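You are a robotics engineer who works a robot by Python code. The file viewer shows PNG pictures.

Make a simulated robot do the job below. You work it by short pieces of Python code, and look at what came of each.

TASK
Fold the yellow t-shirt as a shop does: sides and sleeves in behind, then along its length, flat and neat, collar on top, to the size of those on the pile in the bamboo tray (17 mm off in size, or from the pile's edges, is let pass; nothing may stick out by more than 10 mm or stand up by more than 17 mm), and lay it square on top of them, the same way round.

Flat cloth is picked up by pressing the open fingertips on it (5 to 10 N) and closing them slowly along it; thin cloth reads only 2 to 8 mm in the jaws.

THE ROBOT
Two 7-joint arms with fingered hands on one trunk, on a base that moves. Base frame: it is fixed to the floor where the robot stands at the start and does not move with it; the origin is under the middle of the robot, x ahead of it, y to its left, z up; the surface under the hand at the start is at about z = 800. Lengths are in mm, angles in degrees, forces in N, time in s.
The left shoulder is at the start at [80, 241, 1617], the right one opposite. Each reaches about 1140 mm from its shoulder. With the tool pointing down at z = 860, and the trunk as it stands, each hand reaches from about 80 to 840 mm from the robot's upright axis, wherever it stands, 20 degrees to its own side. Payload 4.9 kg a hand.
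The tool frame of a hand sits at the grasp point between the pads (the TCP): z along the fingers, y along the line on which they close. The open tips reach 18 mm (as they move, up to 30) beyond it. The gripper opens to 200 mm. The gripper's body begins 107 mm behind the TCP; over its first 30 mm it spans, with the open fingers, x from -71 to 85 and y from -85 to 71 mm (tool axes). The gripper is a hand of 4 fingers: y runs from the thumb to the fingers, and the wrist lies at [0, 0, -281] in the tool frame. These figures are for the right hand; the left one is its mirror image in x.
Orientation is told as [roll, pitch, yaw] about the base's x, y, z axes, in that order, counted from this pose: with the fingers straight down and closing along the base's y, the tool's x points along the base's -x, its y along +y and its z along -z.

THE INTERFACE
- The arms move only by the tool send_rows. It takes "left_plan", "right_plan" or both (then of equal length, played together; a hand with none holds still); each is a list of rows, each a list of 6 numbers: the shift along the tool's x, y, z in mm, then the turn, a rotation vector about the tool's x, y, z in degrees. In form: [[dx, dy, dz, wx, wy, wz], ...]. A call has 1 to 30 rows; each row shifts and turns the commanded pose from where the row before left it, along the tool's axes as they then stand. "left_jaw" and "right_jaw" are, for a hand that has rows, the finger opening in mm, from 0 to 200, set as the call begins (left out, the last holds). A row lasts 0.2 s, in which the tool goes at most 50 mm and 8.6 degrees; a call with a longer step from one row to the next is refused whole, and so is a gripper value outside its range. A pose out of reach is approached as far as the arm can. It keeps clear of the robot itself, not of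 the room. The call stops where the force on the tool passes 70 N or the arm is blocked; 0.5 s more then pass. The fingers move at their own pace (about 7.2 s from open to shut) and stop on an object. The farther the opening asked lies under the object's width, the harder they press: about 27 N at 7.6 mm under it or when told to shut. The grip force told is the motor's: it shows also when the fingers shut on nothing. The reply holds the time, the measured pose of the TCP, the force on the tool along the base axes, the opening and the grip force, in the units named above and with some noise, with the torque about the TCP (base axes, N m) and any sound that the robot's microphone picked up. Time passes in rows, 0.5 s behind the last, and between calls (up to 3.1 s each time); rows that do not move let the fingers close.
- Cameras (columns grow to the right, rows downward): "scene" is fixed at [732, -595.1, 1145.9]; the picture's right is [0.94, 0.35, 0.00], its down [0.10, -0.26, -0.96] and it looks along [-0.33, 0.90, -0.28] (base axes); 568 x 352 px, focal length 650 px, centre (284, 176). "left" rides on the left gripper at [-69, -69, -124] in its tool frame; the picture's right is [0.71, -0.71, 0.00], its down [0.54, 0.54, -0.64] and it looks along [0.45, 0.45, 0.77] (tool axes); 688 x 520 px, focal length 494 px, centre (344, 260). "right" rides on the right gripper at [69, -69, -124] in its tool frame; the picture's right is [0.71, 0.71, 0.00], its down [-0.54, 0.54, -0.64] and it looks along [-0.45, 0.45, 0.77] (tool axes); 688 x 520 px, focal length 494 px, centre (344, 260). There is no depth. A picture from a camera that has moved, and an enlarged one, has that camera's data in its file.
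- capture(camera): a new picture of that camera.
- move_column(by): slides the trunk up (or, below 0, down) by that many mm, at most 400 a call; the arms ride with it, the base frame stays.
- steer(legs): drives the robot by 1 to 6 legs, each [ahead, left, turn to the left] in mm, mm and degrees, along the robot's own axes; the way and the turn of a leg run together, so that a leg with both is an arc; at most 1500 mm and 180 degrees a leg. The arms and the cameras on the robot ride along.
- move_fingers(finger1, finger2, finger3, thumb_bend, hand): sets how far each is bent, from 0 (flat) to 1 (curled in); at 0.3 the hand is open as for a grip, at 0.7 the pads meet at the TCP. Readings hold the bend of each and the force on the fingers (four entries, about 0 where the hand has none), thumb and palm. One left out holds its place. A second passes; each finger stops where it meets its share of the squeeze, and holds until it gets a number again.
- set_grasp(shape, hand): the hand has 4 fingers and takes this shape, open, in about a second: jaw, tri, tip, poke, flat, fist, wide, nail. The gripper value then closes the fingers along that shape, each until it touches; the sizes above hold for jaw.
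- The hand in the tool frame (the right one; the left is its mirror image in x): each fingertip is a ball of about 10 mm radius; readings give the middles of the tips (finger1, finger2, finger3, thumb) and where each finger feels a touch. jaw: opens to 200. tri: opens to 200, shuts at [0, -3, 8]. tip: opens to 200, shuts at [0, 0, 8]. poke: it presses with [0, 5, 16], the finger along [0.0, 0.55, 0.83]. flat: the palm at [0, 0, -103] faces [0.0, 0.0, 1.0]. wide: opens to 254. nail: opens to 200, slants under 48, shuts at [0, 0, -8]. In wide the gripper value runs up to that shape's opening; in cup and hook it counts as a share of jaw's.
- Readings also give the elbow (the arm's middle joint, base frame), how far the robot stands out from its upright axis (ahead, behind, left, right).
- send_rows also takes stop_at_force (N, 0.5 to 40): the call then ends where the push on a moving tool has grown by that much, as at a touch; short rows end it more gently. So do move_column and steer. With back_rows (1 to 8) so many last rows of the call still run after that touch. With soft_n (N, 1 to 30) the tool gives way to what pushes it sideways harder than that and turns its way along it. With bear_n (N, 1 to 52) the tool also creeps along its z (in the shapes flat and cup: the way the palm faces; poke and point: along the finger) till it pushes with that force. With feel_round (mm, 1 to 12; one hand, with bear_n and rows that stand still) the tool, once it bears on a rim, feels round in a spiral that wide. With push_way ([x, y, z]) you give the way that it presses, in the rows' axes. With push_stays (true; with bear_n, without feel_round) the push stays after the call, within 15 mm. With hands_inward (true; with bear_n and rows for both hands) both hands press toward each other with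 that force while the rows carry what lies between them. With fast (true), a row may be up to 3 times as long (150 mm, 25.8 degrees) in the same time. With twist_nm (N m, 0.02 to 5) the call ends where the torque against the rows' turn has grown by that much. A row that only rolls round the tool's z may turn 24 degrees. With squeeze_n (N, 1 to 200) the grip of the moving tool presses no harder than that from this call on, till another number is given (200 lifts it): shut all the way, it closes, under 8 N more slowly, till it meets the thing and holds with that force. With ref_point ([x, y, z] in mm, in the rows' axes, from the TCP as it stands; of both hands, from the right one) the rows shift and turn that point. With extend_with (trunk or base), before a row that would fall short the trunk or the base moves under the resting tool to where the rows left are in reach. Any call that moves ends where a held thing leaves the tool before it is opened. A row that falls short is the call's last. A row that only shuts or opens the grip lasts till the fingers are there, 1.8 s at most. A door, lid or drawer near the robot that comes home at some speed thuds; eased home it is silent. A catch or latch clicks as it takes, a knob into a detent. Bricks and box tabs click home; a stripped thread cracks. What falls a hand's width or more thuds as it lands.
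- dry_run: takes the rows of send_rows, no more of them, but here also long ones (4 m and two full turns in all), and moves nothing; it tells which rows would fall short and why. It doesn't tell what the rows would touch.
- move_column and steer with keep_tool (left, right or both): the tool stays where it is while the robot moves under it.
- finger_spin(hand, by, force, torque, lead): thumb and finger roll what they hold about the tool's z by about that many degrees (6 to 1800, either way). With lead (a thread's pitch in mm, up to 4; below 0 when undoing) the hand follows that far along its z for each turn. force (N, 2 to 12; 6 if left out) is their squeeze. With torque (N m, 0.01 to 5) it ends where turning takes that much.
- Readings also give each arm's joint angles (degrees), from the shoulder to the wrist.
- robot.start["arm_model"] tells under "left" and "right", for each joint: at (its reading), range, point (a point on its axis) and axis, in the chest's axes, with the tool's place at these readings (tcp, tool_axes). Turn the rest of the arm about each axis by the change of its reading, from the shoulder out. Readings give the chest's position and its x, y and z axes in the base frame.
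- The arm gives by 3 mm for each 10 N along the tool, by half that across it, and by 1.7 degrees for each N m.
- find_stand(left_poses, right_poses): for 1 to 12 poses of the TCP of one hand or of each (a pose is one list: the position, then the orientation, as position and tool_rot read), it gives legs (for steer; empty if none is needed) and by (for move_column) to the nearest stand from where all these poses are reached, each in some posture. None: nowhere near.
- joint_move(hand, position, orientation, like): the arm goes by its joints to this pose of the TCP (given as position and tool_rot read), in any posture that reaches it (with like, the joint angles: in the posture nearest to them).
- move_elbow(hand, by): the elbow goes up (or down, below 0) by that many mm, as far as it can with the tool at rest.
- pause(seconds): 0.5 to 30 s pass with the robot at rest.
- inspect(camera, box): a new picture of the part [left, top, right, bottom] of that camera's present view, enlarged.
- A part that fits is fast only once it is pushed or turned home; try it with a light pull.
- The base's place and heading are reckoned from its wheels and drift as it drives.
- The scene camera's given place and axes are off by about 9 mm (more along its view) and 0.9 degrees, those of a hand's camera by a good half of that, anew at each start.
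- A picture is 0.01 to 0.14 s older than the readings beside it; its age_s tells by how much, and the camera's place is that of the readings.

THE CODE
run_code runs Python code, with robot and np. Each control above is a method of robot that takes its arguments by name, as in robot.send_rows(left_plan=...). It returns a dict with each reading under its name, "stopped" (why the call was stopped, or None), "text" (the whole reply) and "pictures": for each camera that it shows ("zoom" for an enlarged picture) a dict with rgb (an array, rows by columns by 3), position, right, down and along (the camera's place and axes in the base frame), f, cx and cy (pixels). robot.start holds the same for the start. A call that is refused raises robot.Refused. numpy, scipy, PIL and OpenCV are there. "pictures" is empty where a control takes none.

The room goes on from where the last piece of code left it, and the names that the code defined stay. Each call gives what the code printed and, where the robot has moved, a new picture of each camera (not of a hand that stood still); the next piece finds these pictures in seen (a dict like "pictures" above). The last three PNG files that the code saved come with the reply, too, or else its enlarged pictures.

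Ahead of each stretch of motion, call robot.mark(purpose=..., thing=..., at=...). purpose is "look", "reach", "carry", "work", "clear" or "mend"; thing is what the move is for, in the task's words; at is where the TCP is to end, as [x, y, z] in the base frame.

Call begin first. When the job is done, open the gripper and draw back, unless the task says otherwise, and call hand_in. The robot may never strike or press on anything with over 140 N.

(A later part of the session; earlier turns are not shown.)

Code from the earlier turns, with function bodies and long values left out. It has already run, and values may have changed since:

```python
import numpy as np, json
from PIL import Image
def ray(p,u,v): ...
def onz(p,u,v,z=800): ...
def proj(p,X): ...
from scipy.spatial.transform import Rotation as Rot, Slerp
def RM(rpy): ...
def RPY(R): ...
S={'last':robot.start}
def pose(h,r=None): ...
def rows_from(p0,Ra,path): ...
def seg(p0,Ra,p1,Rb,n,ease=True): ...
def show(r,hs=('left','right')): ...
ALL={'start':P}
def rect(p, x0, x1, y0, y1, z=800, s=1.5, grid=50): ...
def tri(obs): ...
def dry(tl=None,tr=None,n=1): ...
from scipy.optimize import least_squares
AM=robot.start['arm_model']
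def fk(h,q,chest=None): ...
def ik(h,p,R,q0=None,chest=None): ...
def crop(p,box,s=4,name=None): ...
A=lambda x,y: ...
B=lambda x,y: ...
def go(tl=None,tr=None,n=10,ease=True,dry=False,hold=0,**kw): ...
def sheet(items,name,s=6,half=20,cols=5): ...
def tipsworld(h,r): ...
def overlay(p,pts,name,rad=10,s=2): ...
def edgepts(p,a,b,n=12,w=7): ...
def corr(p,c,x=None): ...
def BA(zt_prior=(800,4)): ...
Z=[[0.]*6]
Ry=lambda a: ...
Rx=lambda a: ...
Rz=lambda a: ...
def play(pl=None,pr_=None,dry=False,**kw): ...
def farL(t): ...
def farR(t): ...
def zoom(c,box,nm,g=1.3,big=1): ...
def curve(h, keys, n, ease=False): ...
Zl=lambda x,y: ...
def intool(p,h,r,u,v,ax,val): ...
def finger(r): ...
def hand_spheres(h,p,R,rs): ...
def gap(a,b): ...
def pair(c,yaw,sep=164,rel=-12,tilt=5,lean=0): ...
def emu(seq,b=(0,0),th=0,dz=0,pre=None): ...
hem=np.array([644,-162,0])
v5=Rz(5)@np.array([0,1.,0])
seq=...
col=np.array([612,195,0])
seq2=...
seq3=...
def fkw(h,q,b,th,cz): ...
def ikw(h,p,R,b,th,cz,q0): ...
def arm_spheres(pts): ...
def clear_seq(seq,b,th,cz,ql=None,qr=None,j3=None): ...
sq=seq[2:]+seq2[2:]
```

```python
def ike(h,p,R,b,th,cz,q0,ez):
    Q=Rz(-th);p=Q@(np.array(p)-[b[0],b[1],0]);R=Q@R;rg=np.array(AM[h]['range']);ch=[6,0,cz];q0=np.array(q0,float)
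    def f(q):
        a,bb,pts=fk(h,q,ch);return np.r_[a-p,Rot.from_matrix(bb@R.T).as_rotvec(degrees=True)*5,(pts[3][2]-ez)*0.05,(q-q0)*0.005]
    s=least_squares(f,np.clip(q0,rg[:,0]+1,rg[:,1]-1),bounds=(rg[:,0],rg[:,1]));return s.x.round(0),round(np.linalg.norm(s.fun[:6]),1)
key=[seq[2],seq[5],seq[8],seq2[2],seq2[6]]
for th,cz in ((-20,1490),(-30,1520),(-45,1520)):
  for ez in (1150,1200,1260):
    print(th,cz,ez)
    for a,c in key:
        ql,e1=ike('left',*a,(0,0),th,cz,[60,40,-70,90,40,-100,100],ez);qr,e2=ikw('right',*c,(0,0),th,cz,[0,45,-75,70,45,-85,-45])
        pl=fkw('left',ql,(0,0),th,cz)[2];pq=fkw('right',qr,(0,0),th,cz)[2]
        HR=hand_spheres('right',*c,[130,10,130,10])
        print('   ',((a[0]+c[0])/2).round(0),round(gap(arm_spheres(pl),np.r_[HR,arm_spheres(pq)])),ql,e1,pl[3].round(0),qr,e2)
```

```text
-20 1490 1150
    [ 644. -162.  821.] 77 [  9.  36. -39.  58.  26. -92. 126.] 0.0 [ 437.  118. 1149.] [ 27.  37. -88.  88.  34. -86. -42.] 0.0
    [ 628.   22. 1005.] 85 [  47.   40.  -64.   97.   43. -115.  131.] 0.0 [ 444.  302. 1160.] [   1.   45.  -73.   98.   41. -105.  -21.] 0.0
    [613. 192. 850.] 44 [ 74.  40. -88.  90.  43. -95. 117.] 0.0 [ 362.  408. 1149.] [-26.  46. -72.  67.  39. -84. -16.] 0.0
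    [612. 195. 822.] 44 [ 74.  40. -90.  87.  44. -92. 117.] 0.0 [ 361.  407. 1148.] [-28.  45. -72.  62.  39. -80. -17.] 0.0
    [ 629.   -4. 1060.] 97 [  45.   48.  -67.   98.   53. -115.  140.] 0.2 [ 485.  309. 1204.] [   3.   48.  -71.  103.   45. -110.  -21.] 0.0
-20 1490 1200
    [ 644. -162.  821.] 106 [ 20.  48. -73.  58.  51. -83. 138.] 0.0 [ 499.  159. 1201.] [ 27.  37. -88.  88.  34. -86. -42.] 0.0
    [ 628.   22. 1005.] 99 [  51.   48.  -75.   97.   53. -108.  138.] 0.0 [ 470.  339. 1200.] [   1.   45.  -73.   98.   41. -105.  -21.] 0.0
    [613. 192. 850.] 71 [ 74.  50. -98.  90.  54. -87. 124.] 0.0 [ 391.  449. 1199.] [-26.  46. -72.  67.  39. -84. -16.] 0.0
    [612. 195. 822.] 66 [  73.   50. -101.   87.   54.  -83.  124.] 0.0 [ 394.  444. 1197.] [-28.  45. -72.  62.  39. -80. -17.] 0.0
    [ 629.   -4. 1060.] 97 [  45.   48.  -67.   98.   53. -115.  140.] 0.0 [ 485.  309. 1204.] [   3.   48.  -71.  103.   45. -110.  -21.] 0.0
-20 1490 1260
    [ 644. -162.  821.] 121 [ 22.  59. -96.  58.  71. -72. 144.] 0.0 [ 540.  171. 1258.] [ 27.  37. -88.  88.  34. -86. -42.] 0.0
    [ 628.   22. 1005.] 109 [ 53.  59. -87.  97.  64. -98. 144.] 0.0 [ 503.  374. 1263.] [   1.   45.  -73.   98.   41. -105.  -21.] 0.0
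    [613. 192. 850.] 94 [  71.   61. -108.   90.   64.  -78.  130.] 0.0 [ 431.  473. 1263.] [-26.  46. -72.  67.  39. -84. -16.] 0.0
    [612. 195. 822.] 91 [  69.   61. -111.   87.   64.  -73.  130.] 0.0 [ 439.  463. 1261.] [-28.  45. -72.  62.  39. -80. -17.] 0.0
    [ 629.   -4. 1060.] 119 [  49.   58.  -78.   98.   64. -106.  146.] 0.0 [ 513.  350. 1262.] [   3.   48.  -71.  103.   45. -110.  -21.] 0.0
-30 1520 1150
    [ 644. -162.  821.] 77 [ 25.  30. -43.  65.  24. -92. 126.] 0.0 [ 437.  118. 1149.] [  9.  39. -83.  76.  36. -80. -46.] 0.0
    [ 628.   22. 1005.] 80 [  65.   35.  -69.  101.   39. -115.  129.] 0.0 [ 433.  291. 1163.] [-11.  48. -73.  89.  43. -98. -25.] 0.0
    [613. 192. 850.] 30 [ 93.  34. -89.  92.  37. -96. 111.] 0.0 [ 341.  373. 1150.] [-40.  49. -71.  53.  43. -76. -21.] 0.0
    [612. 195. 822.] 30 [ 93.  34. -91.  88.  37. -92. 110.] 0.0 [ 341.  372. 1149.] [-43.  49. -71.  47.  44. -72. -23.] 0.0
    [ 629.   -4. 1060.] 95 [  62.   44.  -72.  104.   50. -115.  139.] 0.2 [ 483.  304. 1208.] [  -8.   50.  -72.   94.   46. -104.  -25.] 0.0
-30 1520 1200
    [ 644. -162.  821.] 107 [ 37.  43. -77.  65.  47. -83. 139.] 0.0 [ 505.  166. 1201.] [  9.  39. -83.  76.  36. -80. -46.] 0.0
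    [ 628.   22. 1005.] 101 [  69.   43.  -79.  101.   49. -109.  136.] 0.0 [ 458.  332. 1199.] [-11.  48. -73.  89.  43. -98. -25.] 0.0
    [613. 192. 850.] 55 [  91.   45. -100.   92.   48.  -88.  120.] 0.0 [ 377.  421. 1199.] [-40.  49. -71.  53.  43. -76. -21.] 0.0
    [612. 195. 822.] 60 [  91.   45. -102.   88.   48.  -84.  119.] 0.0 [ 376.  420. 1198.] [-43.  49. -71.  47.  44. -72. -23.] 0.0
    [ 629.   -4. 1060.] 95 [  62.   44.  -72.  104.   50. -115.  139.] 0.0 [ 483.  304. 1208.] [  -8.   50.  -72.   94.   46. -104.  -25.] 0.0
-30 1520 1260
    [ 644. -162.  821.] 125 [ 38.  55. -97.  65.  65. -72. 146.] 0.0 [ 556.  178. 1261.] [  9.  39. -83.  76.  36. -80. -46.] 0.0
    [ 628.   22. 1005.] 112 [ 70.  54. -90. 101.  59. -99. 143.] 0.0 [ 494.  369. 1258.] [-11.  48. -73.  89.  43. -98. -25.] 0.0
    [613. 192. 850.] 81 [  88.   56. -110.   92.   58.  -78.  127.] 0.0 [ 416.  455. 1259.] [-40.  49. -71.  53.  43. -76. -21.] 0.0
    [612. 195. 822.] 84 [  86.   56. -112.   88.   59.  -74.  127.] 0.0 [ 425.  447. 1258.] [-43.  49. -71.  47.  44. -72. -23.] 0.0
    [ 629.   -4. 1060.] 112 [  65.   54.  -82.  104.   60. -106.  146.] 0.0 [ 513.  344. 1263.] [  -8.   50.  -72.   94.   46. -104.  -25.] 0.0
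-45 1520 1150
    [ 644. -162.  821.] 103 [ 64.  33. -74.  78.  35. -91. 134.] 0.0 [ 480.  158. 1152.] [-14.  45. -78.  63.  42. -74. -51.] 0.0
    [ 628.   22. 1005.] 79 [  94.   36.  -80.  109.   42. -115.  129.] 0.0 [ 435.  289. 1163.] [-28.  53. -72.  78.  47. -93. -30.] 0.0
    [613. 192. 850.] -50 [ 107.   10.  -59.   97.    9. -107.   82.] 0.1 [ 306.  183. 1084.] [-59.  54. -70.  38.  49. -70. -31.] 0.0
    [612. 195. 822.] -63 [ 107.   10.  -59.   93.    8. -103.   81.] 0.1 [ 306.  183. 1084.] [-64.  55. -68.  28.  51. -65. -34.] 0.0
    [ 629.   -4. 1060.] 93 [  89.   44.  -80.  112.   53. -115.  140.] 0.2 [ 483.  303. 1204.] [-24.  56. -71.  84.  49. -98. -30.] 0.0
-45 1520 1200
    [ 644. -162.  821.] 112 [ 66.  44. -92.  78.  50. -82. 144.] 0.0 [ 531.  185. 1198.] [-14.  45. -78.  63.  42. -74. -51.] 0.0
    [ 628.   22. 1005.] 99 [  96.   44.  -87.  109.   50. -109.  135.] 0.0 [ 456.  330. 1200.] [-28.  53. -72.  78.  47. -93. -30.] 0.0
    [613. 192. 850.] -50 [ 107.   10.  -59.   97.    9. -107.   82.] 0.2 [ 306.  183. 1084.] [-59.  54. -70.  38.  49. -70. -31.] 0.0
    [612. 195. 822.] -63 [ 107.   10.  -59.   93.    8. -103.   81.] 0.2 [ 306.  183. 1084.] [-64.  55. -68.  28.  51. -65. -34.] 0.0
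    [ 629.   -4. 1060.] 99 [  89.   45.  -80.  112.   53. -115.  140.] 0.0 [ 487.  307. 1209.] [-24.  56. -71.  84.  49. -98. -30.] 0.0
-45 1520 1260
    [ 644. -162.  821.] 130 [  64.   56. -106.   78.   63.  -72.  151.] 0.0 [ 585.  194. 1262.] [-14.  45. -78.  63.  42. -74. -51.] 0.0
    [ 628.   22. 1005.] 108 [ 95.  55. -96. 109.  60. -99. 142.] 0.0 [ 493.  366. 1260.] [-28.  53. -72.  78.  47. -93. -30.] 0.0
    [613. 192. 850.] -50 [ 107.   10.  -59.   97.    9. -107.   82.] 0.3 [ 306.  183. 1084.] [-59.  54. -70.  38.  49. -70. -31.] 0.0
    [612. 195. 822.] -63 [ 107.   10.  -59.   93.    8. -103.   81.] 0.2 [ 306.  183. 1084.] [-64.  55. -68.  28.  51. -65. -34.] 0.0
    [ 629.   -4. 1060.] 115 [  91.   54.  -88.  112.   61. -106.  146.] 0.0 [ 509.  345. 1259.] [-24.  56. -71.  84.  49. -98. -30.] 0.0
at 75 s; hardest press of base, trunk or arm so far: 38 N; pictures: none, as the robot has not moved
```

```python
def g2(sep,rel,tilt,rin,rp,rout=146):
    a,b=pair([0,0,0],0,sep,rel,tilt);return round(gap(hand_spheres('left',*a,[rout,rp,rin,rp]),hand_spheres('right',*b,[rout,rp,rin,rp])))
for sep in (160,168):
  for rel in (-9,-11,-13,-16):
    for tilt in (4,7):
        print(sep,rel,tilt,'std',[g2(sep,rel,tilt,ri,rp) for ri,rp in ((146,38),(146,28),(146,19),(146,11),(132,10),(115,10))],'custom122',[g2(sep,rel,tilt,122,rp) for rp in (38,28,19,10)])
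sq=[pair(hem+[0,0,821],5),pair(hem+v5*185+[0,0,1005],5),pair(col+[0,0,822],5),pair(col+v5*-200+[0,0,1060],5)]
for ez in (1200,1250):
  for a,c in sq:
    ql,e1=ike('left',*a,(0,0),0,1427,[30,40,-70,90,40,-100,100],ez);qr,e2=ikw('right',*c,(0,0),0,1427,[30,45,-75,70,45,-85,-45])
    pl=fkw('left',ql,(0,0),0,1427)[2];pq=fkw('right',qr,(0,0),0,1427)[2]
    print('   ',((a[0]+c[0])/2).round(0),round(gap(arm_spheres(pl),np.r_[hand_spheres('right',*c,[130,10,130,10]),arm_spheres(pq)])),ql,e1,pl[3].round(0),qr,e2)
print(S['last']['left_elbow'],S['last']['chest position'])
```

```text
160 -9 4 std [5, 4, -2, -5, 3, 5] custom122 [5, 5, 5, 5]
160 -9 7 std [6, 6, 4, 1, 5, 2] custom122 [3, 3, 3, 3]
160 -11 4 std [5, -1, -5, -7, 2, 10] custom122 [11, 11, 11, 11]
160 -11 7 std [9, 5, 1, -2, 5, 8] custom122 [9, 9, 9, 9]
160 -13 4 std [0, -4, -7, -9, 2, 16] custom122 [14, 11, 10, 11]
160 -13 7 std [5, 2, -3, -5, 5, 14] custom122 [15, 12, 11, 12]
160 -16 4 std [-6, -8, -11, -11, 4, 18] custom122 [9, 8, 8, 12]
160 -16 7 std [-1, -4, -8, -8, 5, 19] custom122 [10, 9, 10, 13]
168 -9 4 std [7, 7, 3, 1, 4, 2] custom122 [3, 3, 3, 3]
168 -9 7 std [4, 4, 4, 4, 2, 1] custom122 [2, 2, 2, 2]
168 -11 4 std [8, 4, 0, 0, 10, 8] custom122 [9, 9, 9, 9]
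168 -11 7 std [10, 9, 6, 4, 9, 7] custom122 [8, 8, 8, 8]
168 -13 4 std [4, 0, -1, -2, 10, 14] custom122 [15, 15, 15, 15]
168 -13 7 std [8, 6, 3, 2, 13, 14] custom122 [14, 14, 14, 14]
168 -16 4 std [-2, -3, -4, -3, 11, 23] custom122 [16, 15, 16, 20]
168 -16 7 std [3, 1, -1, -1, 13, 23] custom122 [17, 16, 18, 21]
    [ 644. -162.  821.] 79 [-15.  56. -56.  36.  48. -83. 127.] 0.0 [ 442.  109. 1198.] [  61.   41. -103.  109.   37.  -93.  -33.] 0.0
    [ 628.   22. 1005.] 101 [  19.   57.  -66.   82.   57. -108.  136.] 0.0 [ 456.  330. 1199.] [  26.   45.  -77.  116.   46. -115.  -10.] 0.0
    [612. 195. 822.] 79 [ 40.  60. -96.  79.  65. -82. 126.] 0.0 [ 402.  457. 1201.] [  1.  40. -76.  86.  34. -94.  -8.] 0.0
    [ 629.   -4. 1060.] 92 [  13.   57.  -57.   82.   55. -115.  137.] 0.0 [ 466.  294. 1204.] [  28.   54.  -77.  119.   57. -115.   -5.] 0.0
    [ 644. -162.  821.] 94 [-12.  67. -92.  36.  82. -73. 132.] 0.0 [ 474.  115. 1253.] [  61.   41. -103.  109.   37.  -93.  -33.] 0.0
    [ 628.   22. 1005.] 109 [  22.   65.  -78.   82.   68. -100.  140.] 0.0 [ 475.  357. 1248.] [  26.   45.  -77.  116.   46. -115.  -10.] 0.0
    [612. 195. 822.] 90 [  38.   68. -106.   79.   75.  -74.  129.] 0.0 [ 428.  462. 1251.] [  1.  40. -76.  86.  34. -94.  -8.] 0.0
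    [ 629.   -4. 1060.] 109 [  17.   65.  -69.   82.   66. -108.  141.] 0.0 [ 485.  324. 1253.] [  28.   54.  -77.  119.   57. -115.   -5.] 0.0
[243.0, 243.0, 1168.0] [6.3, -0.6, 1586.4]
at 75 s; hardest press of base, trunk or arm so far: 38 N; pictures: none, as the robot has not moved
```

```python
robot.mark(purpose='reach',thing='hem corners of the yellow t-shirt',at=[727,-158,821])
a,b=pair([644,-160,1030],5,sep=226,rel=-11,tilt=6)
L=curve('left',[([715,80,985],RM([0,0,-50])),(a[0]+[0,25,0],a[1])],20,True)
Rr=curve('right',[([545,-160,975],RM([0,0,-42])),b],20,True)
print([round(gap(hand_spheres('left',*x,[146,28,146,28]),hand_spheres('right',*y,[146,28,146,28]))) for x,y in zip(L,Rr)])
r=play(L,Rr,dry=True)
```

```text
[-14, 16, 48, 84, 105, 110, 109, 110, 115, 120, 120, 113, 113, 119, 106, 83, 63, 53, 51, 47]
every row is in reach
left fingertips at the last pose, as now bent (base frame): [[901.0, -141.0, 1025.0], [759.0, -97.0, 1021.0], [614.0, -110.0, 1057.0], [754.0, -153.0, 1022.0]]
right fingertips at the last pose, as now bent (base frame): [[390.0, -155.0, 1026.0], [534.0, -150.0, 1022.0], [674.0, -185.0, 1057.0], [530.0, -190.0, 1022.0]]
at 75 s; hardest press of base, trunk or arm so far: 38 N; pictures: scene
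```

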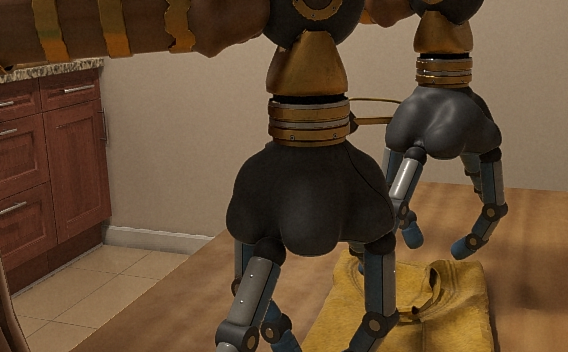

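```python
pl,Rl=pose('left');pq,Rq=pose('right')
L=seg(pl,Rl,pl+[0,12,25],Rl,2,False);Rr=seg(pq,Rq,pq+[0,-26,15],Rq,2,False)
def curve_from(p,R,keys,n,ease=False):
    old=S['last'];S['last']={'x_position':p,'x_tool_rot':RPY(R)}
    try: return curve('x',keys,n,ease)
    finally: S['last']=old
L+=curve_from(*L[-1],[([715,85,985],RM([0,0,-50])),(a[0]+[0,25,0],a[1])],19,True)
Rr+=curve_from(*Rr[-1],[([550,-170,975],RM([0,0,-42])),b],19,True)
gs=[round(gap(hand_spheres('left',*x,[146,28,146,28]),hand_spheres('right',*y,[146,28,146,28]))) for x,y in zip(L,Rr)];print(gs)
if min(gs[1:])>8: r=play(L,Rr,left_jaw=40,right_jaw=40);print(r['left_elbow'],r['right_elbow'],r['chest position'])
```

```text
[5, 22, 14, 27, 58, 95, 128, 131, 127, 124, 125, 129, 121, 114, 115, 117, 90, 67, 53, 51, 47]
t 80.3 stopped None
left pos [758.1, -125.8, 1029.0] rot [-0.9, 5.9, -5.7] F [-0.7, 0.0, 0.9] w 40.7 gf 0.1 ff [0.0, 0.0, 0.1, 0.0, 0.0, 0.0] 
   tips [[-145.9, 0.0, -12.7], [-0.2, 28.3, 8.2], [145.5, 0.9, -12.5], [-0.2, -29.8, 8.0]] q [-26.5, 51.5, -2.2, 40.4, 4.8, -96.6, 112.5]
right pos [531.2, -171.5, 1030.3] rot [1.5, -5.6, -5.9] F [0.0, 2.2, 0.6] w 39.1 gf 0.0 ff [0.0, 0.0, 0.1, 0.1, 0.1, 0.0] 
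   tips [[139.8, 0.0, -9.0], [-0.5, 29.4, 8.3], [-145.5, 0.4, -12.8], [-0.3, -29.4, 7.4]] q [66.6, 39.0, -102.7, 119.7, 35.3, -101.1, -33.3]
[415.0, 72.0, 1340.0] [226.0, -477.0, 1233.0] [7.0, -3.1, 1586.6]
at 80 s; hardest press of base, trunk or arm so far: 38 N; pictures: scene, right, left
```

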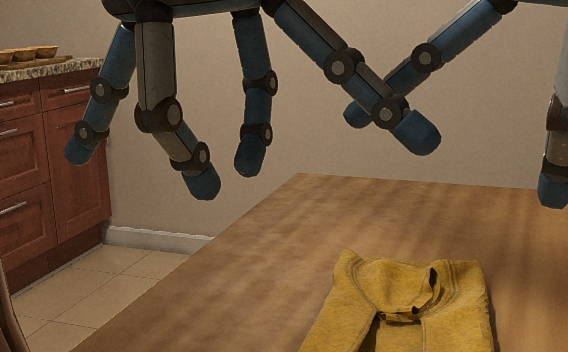

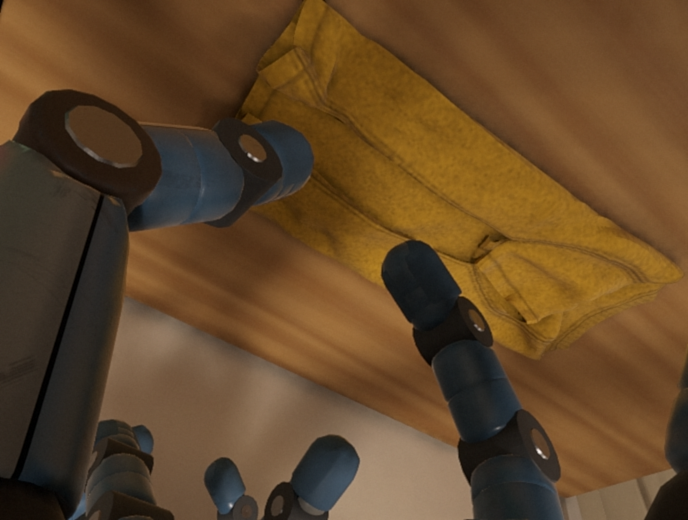

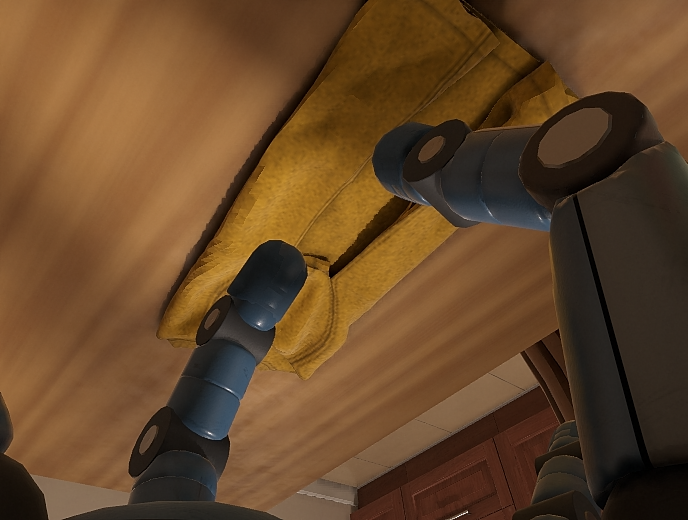

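```python
ALL['o2']=dict(seen)
cr=corr(seen['right'],'right');sc=corr(seen['scene'],'scene');cl=corr(seen['left'],'left')
br=lambda im,g:Image.fromarray(np.clip(np.array(im)*g,0,255).astype('u1'))
br(rect(cr,480,780,-230,280,z=805,s=2.5,grid=20),1.3).save('a.png')
br(rect(cl,480,780,-230,280,z=805,s=2.5,grid=20),1.3).save('b.png')
zoom('scene',[290,235,510,352],'c.png',1.4,big=1.8)
```

```text
at 80 s; hardest press of base, trunk or arm so far: 38 N; pictures: a.png, b.png, c.png
```

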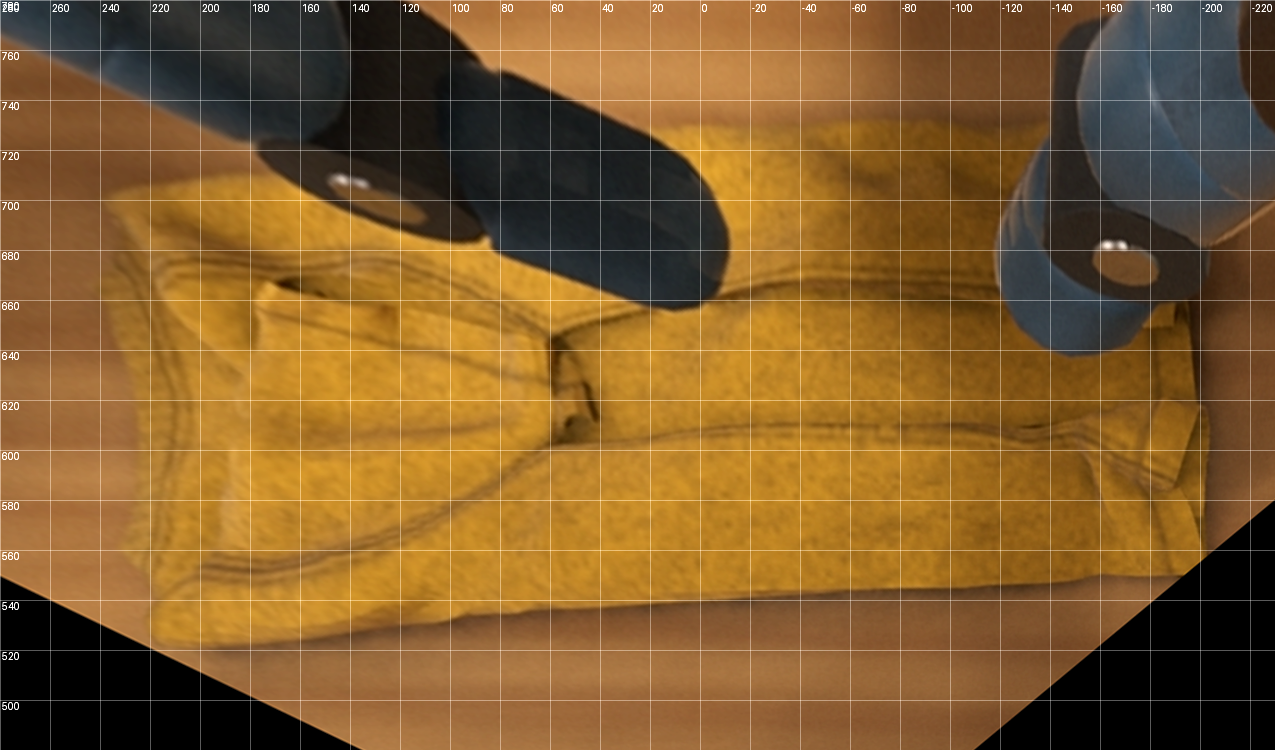

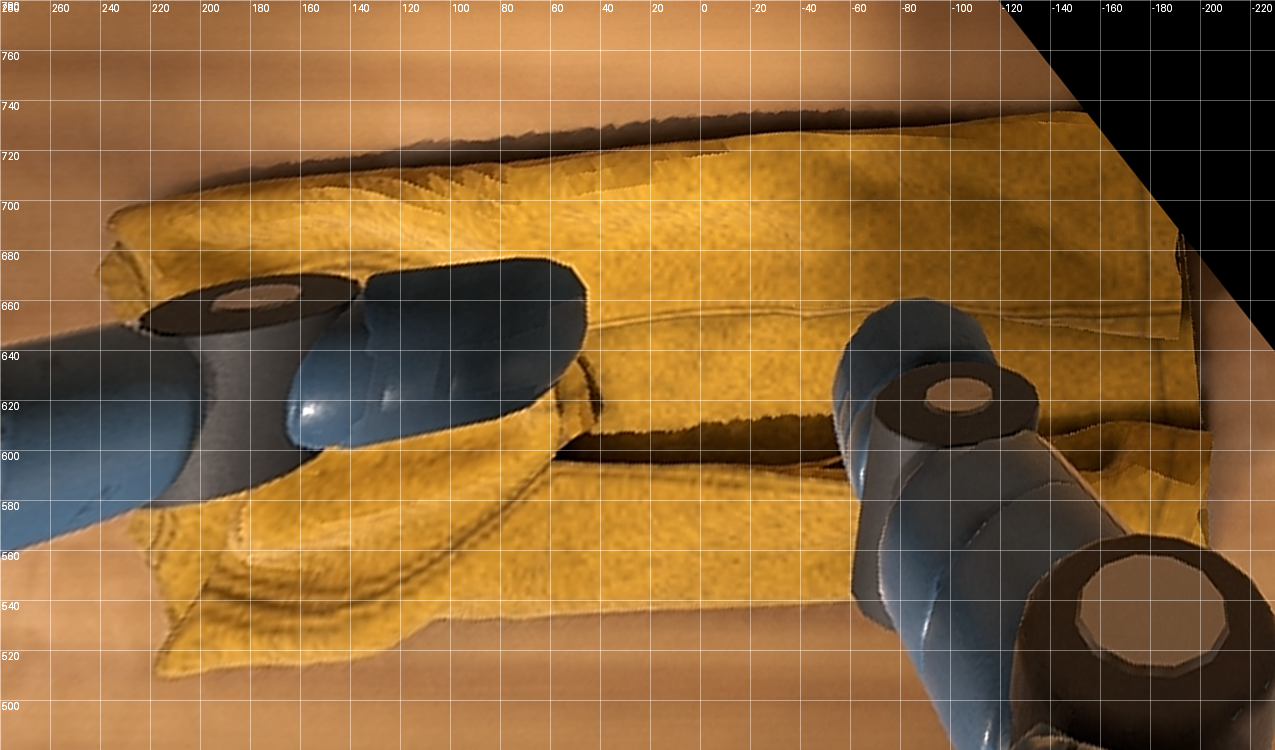

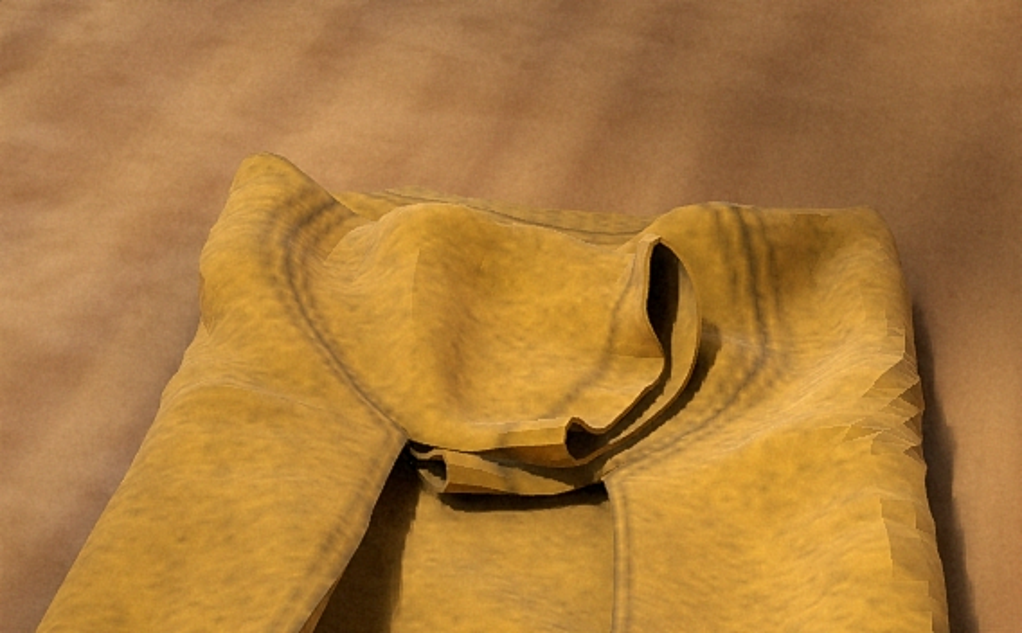

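```python
H0=np.array([645.,-196,0]);TH=4.9;vv=Rz(TH)@np.array([0,1.,0]);uu=Rz(TH)@np.array([1.,0,0])
def armgap():
    r=S['last'];pl=fk('left',r['left_joint angles'])[2];pq=fk('right',r['right_joint angles'])[2]
    rs=lambda h:[np.hypot(*t[:2]) for t in r[h+'_fingertips']]
    HL=hand_spheres('left',*pose('left'),rs('left'));HR=hand_spheres('right',*pose('right'),rs('right'))
    print('gaps: Larm',round(gap(arm_spheres(pl),np.r_[HR,arm_spheres(pq)])),'Rarm',round(gap(arm_spheres(pq),HL)),'hands',round(gap(HL,HR)),'elbows',r['left_elbow'],r['right_elbow'],'chest',r['chest position'])
r=robot.move_column(by=-160);show(r);armgap()
a,b=pair(H0+vv*39+[0,0,846],TH,sep=163,rel=-11,tilt=6)
am,bm=pair(H0+vv*39+[0,0,858],TH,sep=200,rel=-11,tilt=6)
L=curve('left',[(am[0]+[0,5,0],am[1]),a],7,True);Rr=curve('right',[bm,b],7,True)
print([round(gap(hand_spheres('left',*x,[146,30,146,30]),hand_spheres('right',*y,[146,30,146,30]))) for x,y in zip(L,Rr)])
r=play(L,Rr);armgap()
r=robot.move_elbow(hand='left',by=70);show(r);armgap()
```

```text
t 82.9 stopped None
left pos [757.5, -125.6, 869.5] rot [-0.9, 5.9, -5.7] F [-1.0, 0.3, 0.7] w 40.7 gf 0.1 ff [0.0, 0.1, 0.0, 0.0, 0.0, 0.0] 
   tips [[-145.9, 0.0, -12.7], [-0.2, 28.3, 8.2], [145.5, 0.9, -12.5], [-0.2, -29.8, 8.0]] q [-26.1, 51.6, -3.4, 40.2, 5.8, -96.5, 112.9]
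right pos [530.5, -171.0, 871.2] rot [1.4, -5.6, -5.8] F [-2.3, 2.1, 0.3] w 39.1 gf 0.0 ff [0.1, 0.0, 0.0, 0.0, 0.1, 0.0] 
   tips [[139.8, 0.0, -9.0], [-0.5, 29.4, 8.3], [-145.5, 0.4, -12.8], [-0.3, -29.4, 7.4]] q [66.4, 39.3, -102.7, 119.8, 35.5, -101.0, -33.0]
gaps: Larm 101 Rarm 222 hands 46 elbows [417.0, 73.0, 1181.0] [228.0, -478.0, 1075.0] chest [6.1, -2.6, 1426.5]
[41, 34, 24, 15, 10, 9, 5]
t 84.8 stopped None
left pos [722.8, -149.8, 845.9] rot [-0.8, 5.9, -6.2] F [0.8, 1.0, 0.3] w 40.7 gf 0.1 ff [0.0, 0.1, 0.0, 0.0, 0.0, 0.0] 
   tips [[-145.9, 0.0, -12.7], [-0.2, 28.3, 8.2], [145.5, 0.9, -12.5], [-0.2, -29.8, 8.0]] q [-28.8, 47.4, -3.4, 44.8, 5.7, -96.9, 115.3]
right pos [560.8, -163.9, 845.2] rot [1.0, -5.7, -5.8] F [-3.4, 0.0, 1.2] w 39.1 gf 0.0 ff [0.0, 0.1, 0.1, 0.0, 0.0, 0.1] 
   tips [[139.8, 0.0, -9.0], [-0.5, 29.4, 8.3], [-145.5, 0.4, -12.8], [-0.3, -29.4, 7.4]] q [61.7, 39.0, -100.0, 113.1, 34.8, -97.7, -34.5]
gaps: Larm 51 Rarm 153 hands 5 elbows [392.0, 66.0, 1155.0] [246.0, -464.0, 1074.0] chest [6.3, -2.7, 1426.5]
t 87.4 stopped None
left pos [723.0, -150.3, 845.7] rot [-1.1, 5.9, -6.2] F [-0.6, 0.6, 1.5] w 40.7 gf 0.1 ff [0.1, 0.0, 0.0, 0.0, 0.0, 0.0] 
   tips [[-145.9, 0.0, -12.7], [-0.2, 28.3, 8.2], [145.5, 0.9, -12.5], [-0.2, -29.8, 8.0]] q [-7.6, 62.4, -77.2, 44.9, 66.5, -82.1, 135.1]
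right pos [560.7, -163.8, 845.0] rot [1.0, -5.7, -5.8] F [-3.0, 0.1, 1.3] w 39.1 gf 0.0 ff [0.0, 0.1, 0.1, 0.0, 0.1, 0.0] 
   tips [[139.8, 0.0, -9.0], [-0.5, 29.4, 8.3], [-145.5, 0.4, -12.8], [-0.3, -29.4, 7.4]] q [61.8, 39.0, -100.0, 113.2, 34.8, -97.7, -34.5]
gaps: Larm 99 Rarm 153 hands 5 elbows [472.0, 148.0, 1227.0] [246.0, -465.0, 1074.0] chest [6.6, -2.3, 1425.8]
at 87 s; hardest press of base, trunk or arm so far: 38 N; pictures: scene, right, left
```

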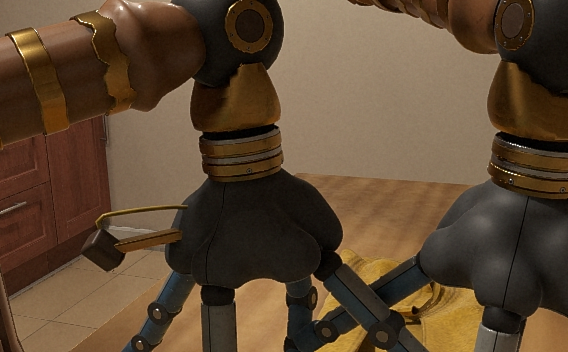

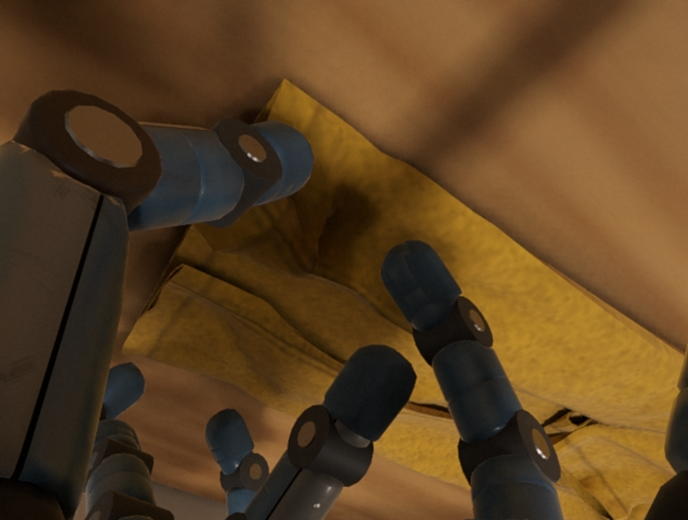

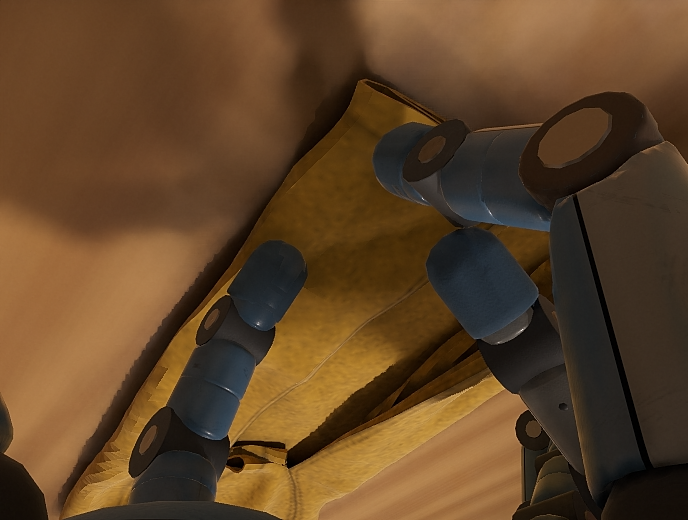

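```python
ALL['h3']=dict(seen)
cr=corr(seen['right'],'right');cl=corr(seen['left'],'left')
print('near',onz(cr,285,78,804).round(1),onz(cr,420,167,805).round(1),onz(cr,550,265,805).round(1))
print('far',onz(cl,360,80,805).round(1),onz(cl,440,120,805).round(1),onz(cl,290,170,804).round(1),onz(cl,250,230,804).round(1))
for h in ('left','right'): print(h,[t.round(0).tolist() for t in tipsworld(h,S['last'])])
```

```text
near [ 550.2 -203.1  804. ] [ 545.4 -146.   805. ] [544.3 -68.9 805. ]
far [ 737.2 -184.6  805. ] [ 704.8 -190.8  805. ] [ 735.6 -141.9  804. ] [ 732.3 -108.4  804. ]
left [[869.0, -166.0, 843.0], [725.0, -122.0, 837.0], [581.0, -134.0, 873.0], [719.0, -180.0, 838.0]]
right [[421.0, -150.0, 840.0], [565.0, -135.0, 837.0], [703.0, -178.0, 872.0], [559.0, -193.0, 837.0]]
at 87 s; hardest press of base, trunk or arm so far: 38 N; pictures: none, as the robot has not moved
```

```python
robot.mark(purpose='work',thing='pinch the hem corners of the yellow t-shirt',at=[721,-130,821])
r=play([(a[0]+[0.5,0.5,-9],a[1]),(a[0]+[1,1,-18],a[1])],[(b[0]+[-1,0,-9],b[1]),(b[0]+[-1.5,0,-18],b[1])])
r=robot.send_rows(left_plan=Z*6,right_plan=Z*6,bear_n=7);show(r)
r=robot.send_rows(left_plan=[[0,3.0,0,0,0,0]]*7+Z*3,right_plan=[[0,3.0,0,0,0,0]]*7+Z*3,left_jaw=0,right_jaw=0,bear_n=7,squeeze_n=15);show(r);armgap()
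zoom('left',[220,120,520,345],'a.png',1.6);zoom('right',[190,100,490,325],'b.png',1.8)
```

```text
t 88.4 stopped None
left pos [724.0, -148.1, 827.7] rot [-1.2, 6.0, -6.3] F [-0.1, -0.2, 0.8] w 40.7 gf 0.2 ff [0.0, 0.0, 0.0, 0.0, 0.1, 0.0] 
   tips [[-145.9, 0.0, -12.7], [-0.2, 28.3, 8.2], [145.5, 0.9, -12.5], [-0.2, -29.8, 8.0]] q [-8.9, 61.5, -76.5, 41.5, 66.2, -80.5, 133.1]
right pos [559.1, -163.4, 828.3] rot [1.3, -6.1, -6.3] F [-2.7, 0.6, 1.6] w 39.1 gf 0.1 ff [0.0, 0.0, 0.0, 0.1, 0.0, 0.1] 
   tips [[139.8, 0.0, -9.0], [-0.5, 29.4, 8.3], [-145.5, 0.4, -12.8], [-0.3, -29.4, 7.4]] q [63.1, 38.2, -101.9, 112.1, 33.3, -95.6, -34.6]
t 90.1 stopped None
left pos [723.3, -149.3, 821.3] rot [-1.4, 6.0, -6.3] F [-0.6, -0.4, 7.0] w 39.1 gf 0.1 ff [0.1, 0.1, 0.0, 0.0, 0.0, 0.0] 
   tips [[-145.9, 0.0, -12.7], [-0.2, 28.3, 8.2], [145.5, 0.9, -12.5], [-0.2, -28.7, 8.3]] q [-9.6, 61.2, -76.1, 40.1, 66.2, -79.8, 132.4]
right pos [559.9, -163.7, 822.8] rot [1.3, -6.1, -6.3] F [-2.6, 1.3, 2.3] w 39.1 gf 0.0 ff [0.0, 0.1, 0.0, 0.0, 0.0, 0.0] 
   tips [[139.8, 0.0, -9.0], [-0.5, 29.4, 8.3], [-145.5, 0.4, -12.8], [-0.3, -29.4, 7.4]] q [63.1, 38.1, -102.2, 111.3, 33.1, -94.9, -34.8]
t 92.6 stopped None
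left pos [725.4, -128.1, 822.4] rot [-1.3, 6.0, -6.3] F [1.1, -2.1, 7.6] w 0.2 gf 15.0 ff [0.0, 0.0, 0.1, 0.0, 0.1, 0.0] 
   tips [[-134.2, -0.3, -3.1], [1.0, 7.0, 10.3], [133.3, 0.3, -2.7], [0.7, -14.4, 7.6]] q [-6.2, 60.4, -76.5, 43.9, 65.0, -80.9, 132.7]
right pos [562.6, -143.7, 822.2] rot [1.3, -6.1, -6.4] F [-2.6, -1.6, 6.8] w 0.0 gf 15.3 ff [1.2, 0.0, 0.0, 0.0, 0.0, 0.0] 
   tips [[130.0, 0.6, -0.4], [0.6, 9.3, 10.7], [-125.1, 0.4, 2.6], [-0.2, -10.1, 9.1]] q [59.7, 37.2, -100.6, 110.2, 32.4, -95.4, -33.4]
gaps: Larm 100 Rarm 157 hands 6 elbows [467.0, 158.0, 1214.0] [248.0, -449.0, 1065.0] chest [5.2, -2.2, 1425.9]
at 93 s; hardest press of base, trunk or arm so far: 38 N; pictures: scene, right, left, a.png, b.png
```

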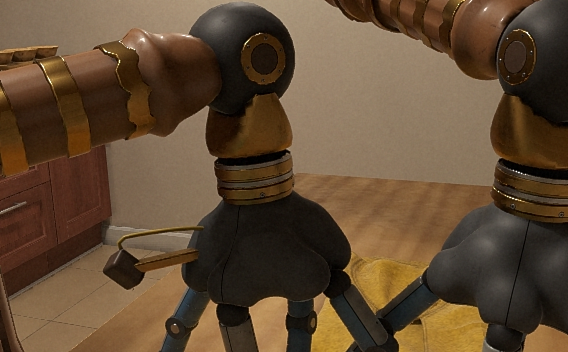

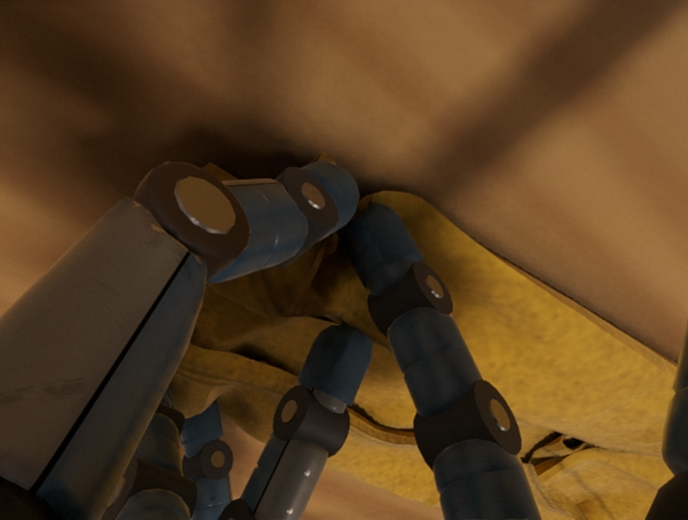

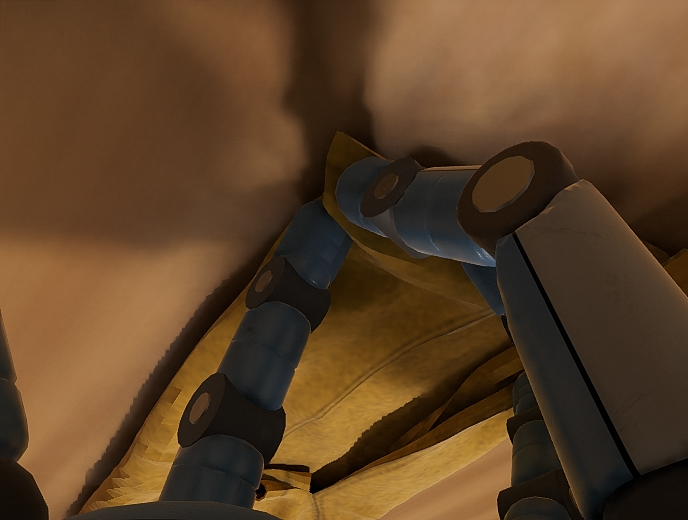

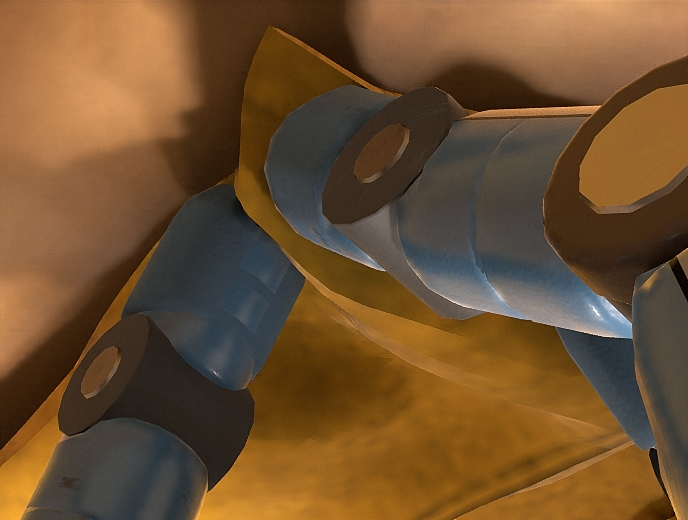

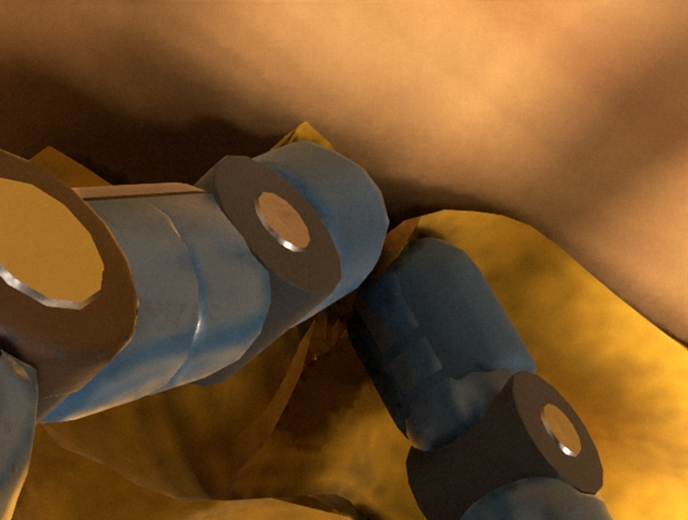

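```python
pl0,Rl0=pose('left');pr0,Rr0=pose('right')
Rl0=a[1];Rr0=b[1]
def hemk(s,z): 
    d=vv*(s-60);return (np.r_[(pl0+d)[:2],z],Rl0),(np.r_[(pr0+d)[:2],z],Rr0)
robot.mark(purpose='work',thing='fold the yellow t-shirt along its length, hem to shoulders',at=hemk(335,852)[0][0].round(0).tolist())
ks=[hemk(88,862),hemk(138,908),hemk(205,950)]
r=play(curve('left',[k[0] for k in ks],12),curve('right',[k[1] for k in ks],12));armgap()
```

```text
t 97.2 stopped None
left pos [712.1, 16.8, 946.4] rot [-1.2, 5.9, -6.2] F [-0.2, 0.1, 0.5] w 0.0 gf 6.6 ff [0.0, 0.1, 0.0, 0.0, 0.0, 0.0] 
   tips [[-116.1, -0.7, 5.7], [0.9, 6.4, 11.0], [115.9, 0.5, 5.6], [0.4, -14.9, 9.3]] q [19.7, 61.4, -78.6, 78.4, 64.7, -97.0, 139.0]
right pos [550.4, 2.8, 947.7] rot [0.9, -6.1, -6.3] F [-2.7, 1.1, 1.5] w 0.0 gf 7.2 ff [0.0, 0.1, 0.0, 0.0, 0.1, 0.1] 
   tips [[115.3, 0.0, 7.0], [0.8, 10.2, 10.0], [-125.1, 0.4, 2.6], [-0.2, -10.1, 9.1]] q [31.5, 53.4, -91.8, 114.6, 49.0, -101.6, -5.6]
gaps: Larm 103 Rarm 156 hands 9 elbows [467.0, 336.0, 1220.0] [407.0, -393.0, 1159.0] chest [7.2, -0.2, 1426.9]
at 97 s; hardest press of base, trunk or arm so far: 38 N; pictures: scene, right, left
```

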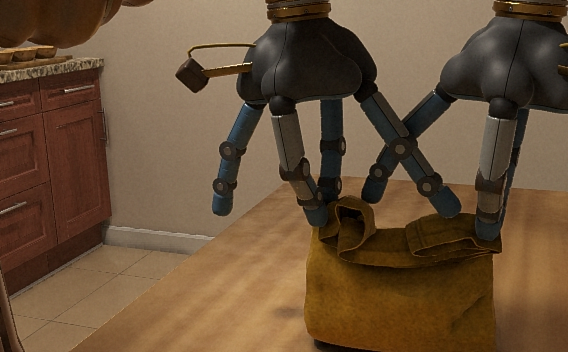

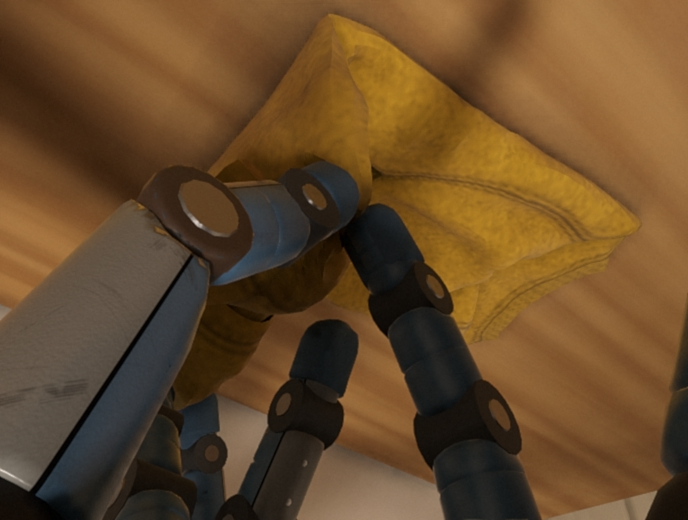

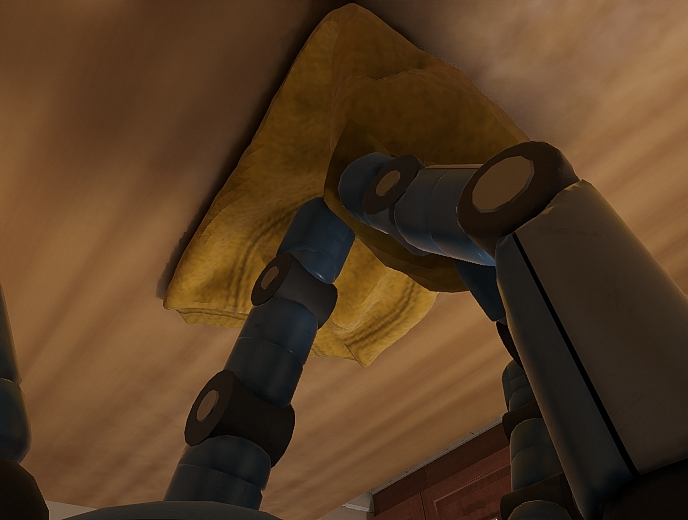

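```python
ALL['l1']=dict(seen)
cr=corr(seen['right'],'right');sc=corr(seen['scene'],'scene');cl=corr(seen['left'],'left')
br(rect(cr,480,780,-60,280,z=805,s=2.5,grid=20),1.4).save('a.png')
br(rect(cl,480,780,-60,280,z=805,s=2.5,grid=20),1.4).save('b.png')
zoom('scene',[280,170,540,352],'c.png',1.7,big=1.6)
```

```text
at 97 s; hardest press of base, trunk or arm so far: 38 N; pictures: a.png, b.png, c.png
```

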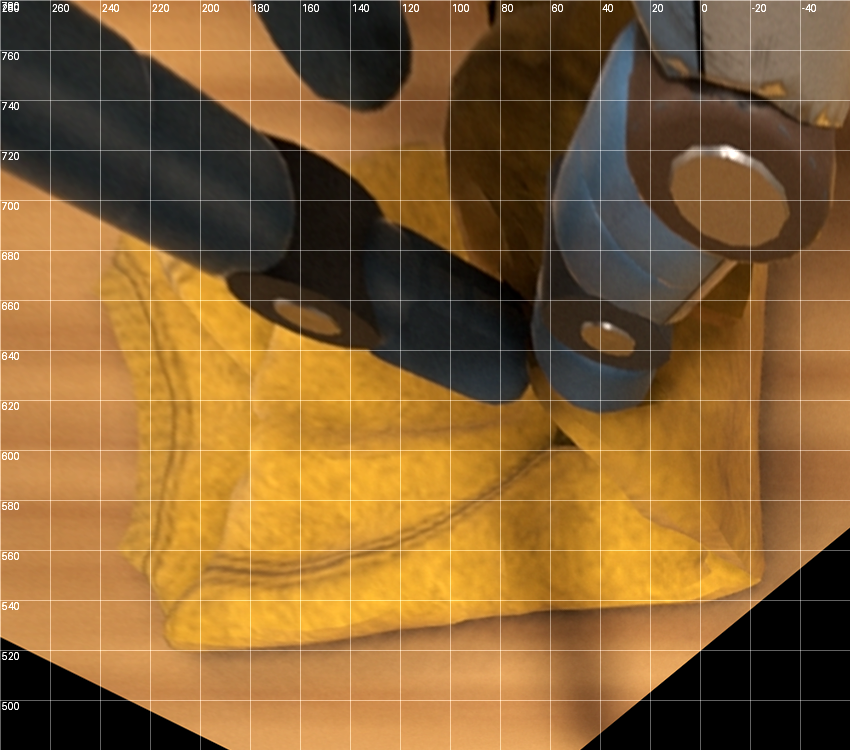

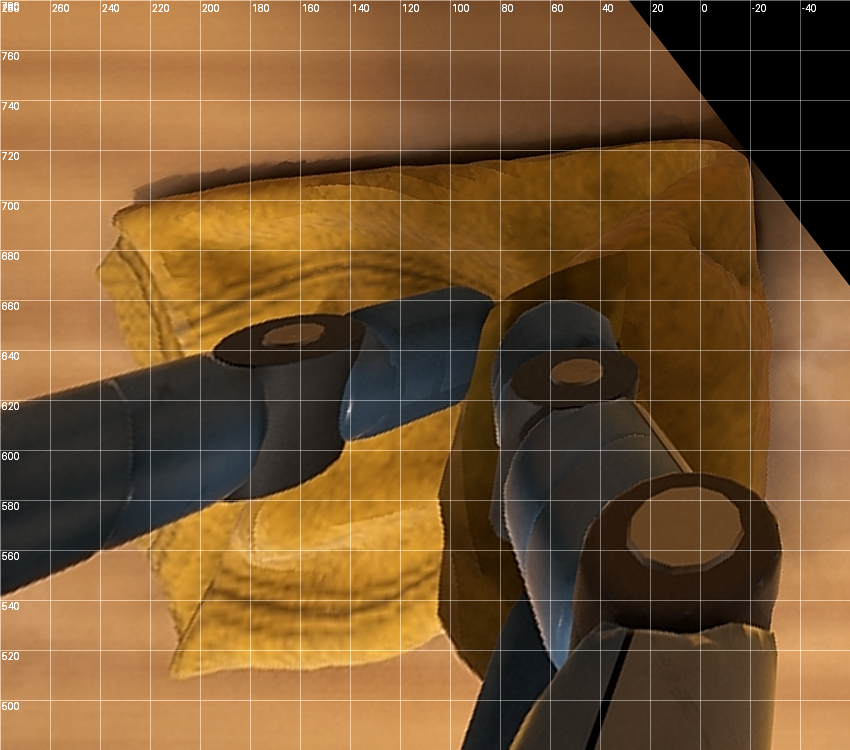

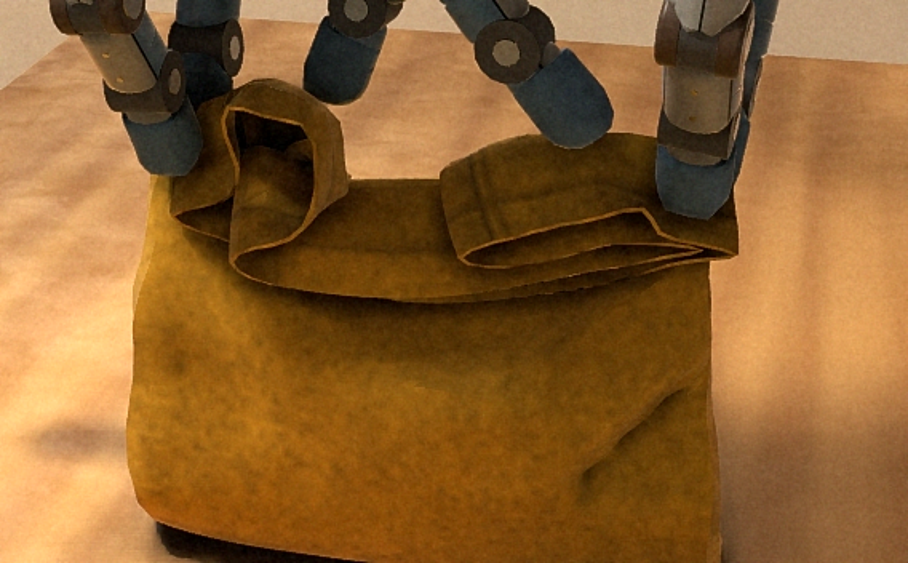

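```python
ks=[hemk(272,908),hemk(335,856)]
r=play(curve('left',[k[0] for k in ks],11,True),curve('right',[k[1] for k in ks],11,True));armgap()
```

```text
t 100.6 stopped None
left pos [701.5, 145.9, 857.1] rot [-1.3, 5.9, -6.2] F [-0.7, -1.4, 1.0] w 0.0 gf 6.8 ff [0.0, 0.0, 0.0, 0.0, 0.0, 0.0] 
   tips [[-116.1, -0.7, 5.7], [0.9, 6.4, 11.0], [115.9, 0.5, 5.6], [0.4, -14.9, 9.3]] q [34.2, 55.5, -85.3, 80.0, 59.7, -91.9, 128.8]
right pos [538.9, 131.1, 856.2] rot [1.2, -5.7, -6.3] F [-3.6, 1.3, 2.2] w 0.0 gf 7.0 ff [0.1, 0.0, 0.0, 0.1, 0.1, 0.1] 
   tips [[115.3, 0.0, 7.0], [0.8, 10.2, 10.0], [-125.9, -0.5, 2.9], [-0.2, -10.1, 9.1]] q [13.3, 49.0, -90.3, 97.1, 43.2, -93.0, -1.9]
gaps: Larm 82 Rarm 155 hands 10 elbows [410.1, 415.0, 1176.0] [418.0, -278.0, 1133.0] chest [6.9, 1.3, 1426.6]
at 101 s; hardest press of base, trunk or arm so far: 38 N; pictures: scene, right, left
```

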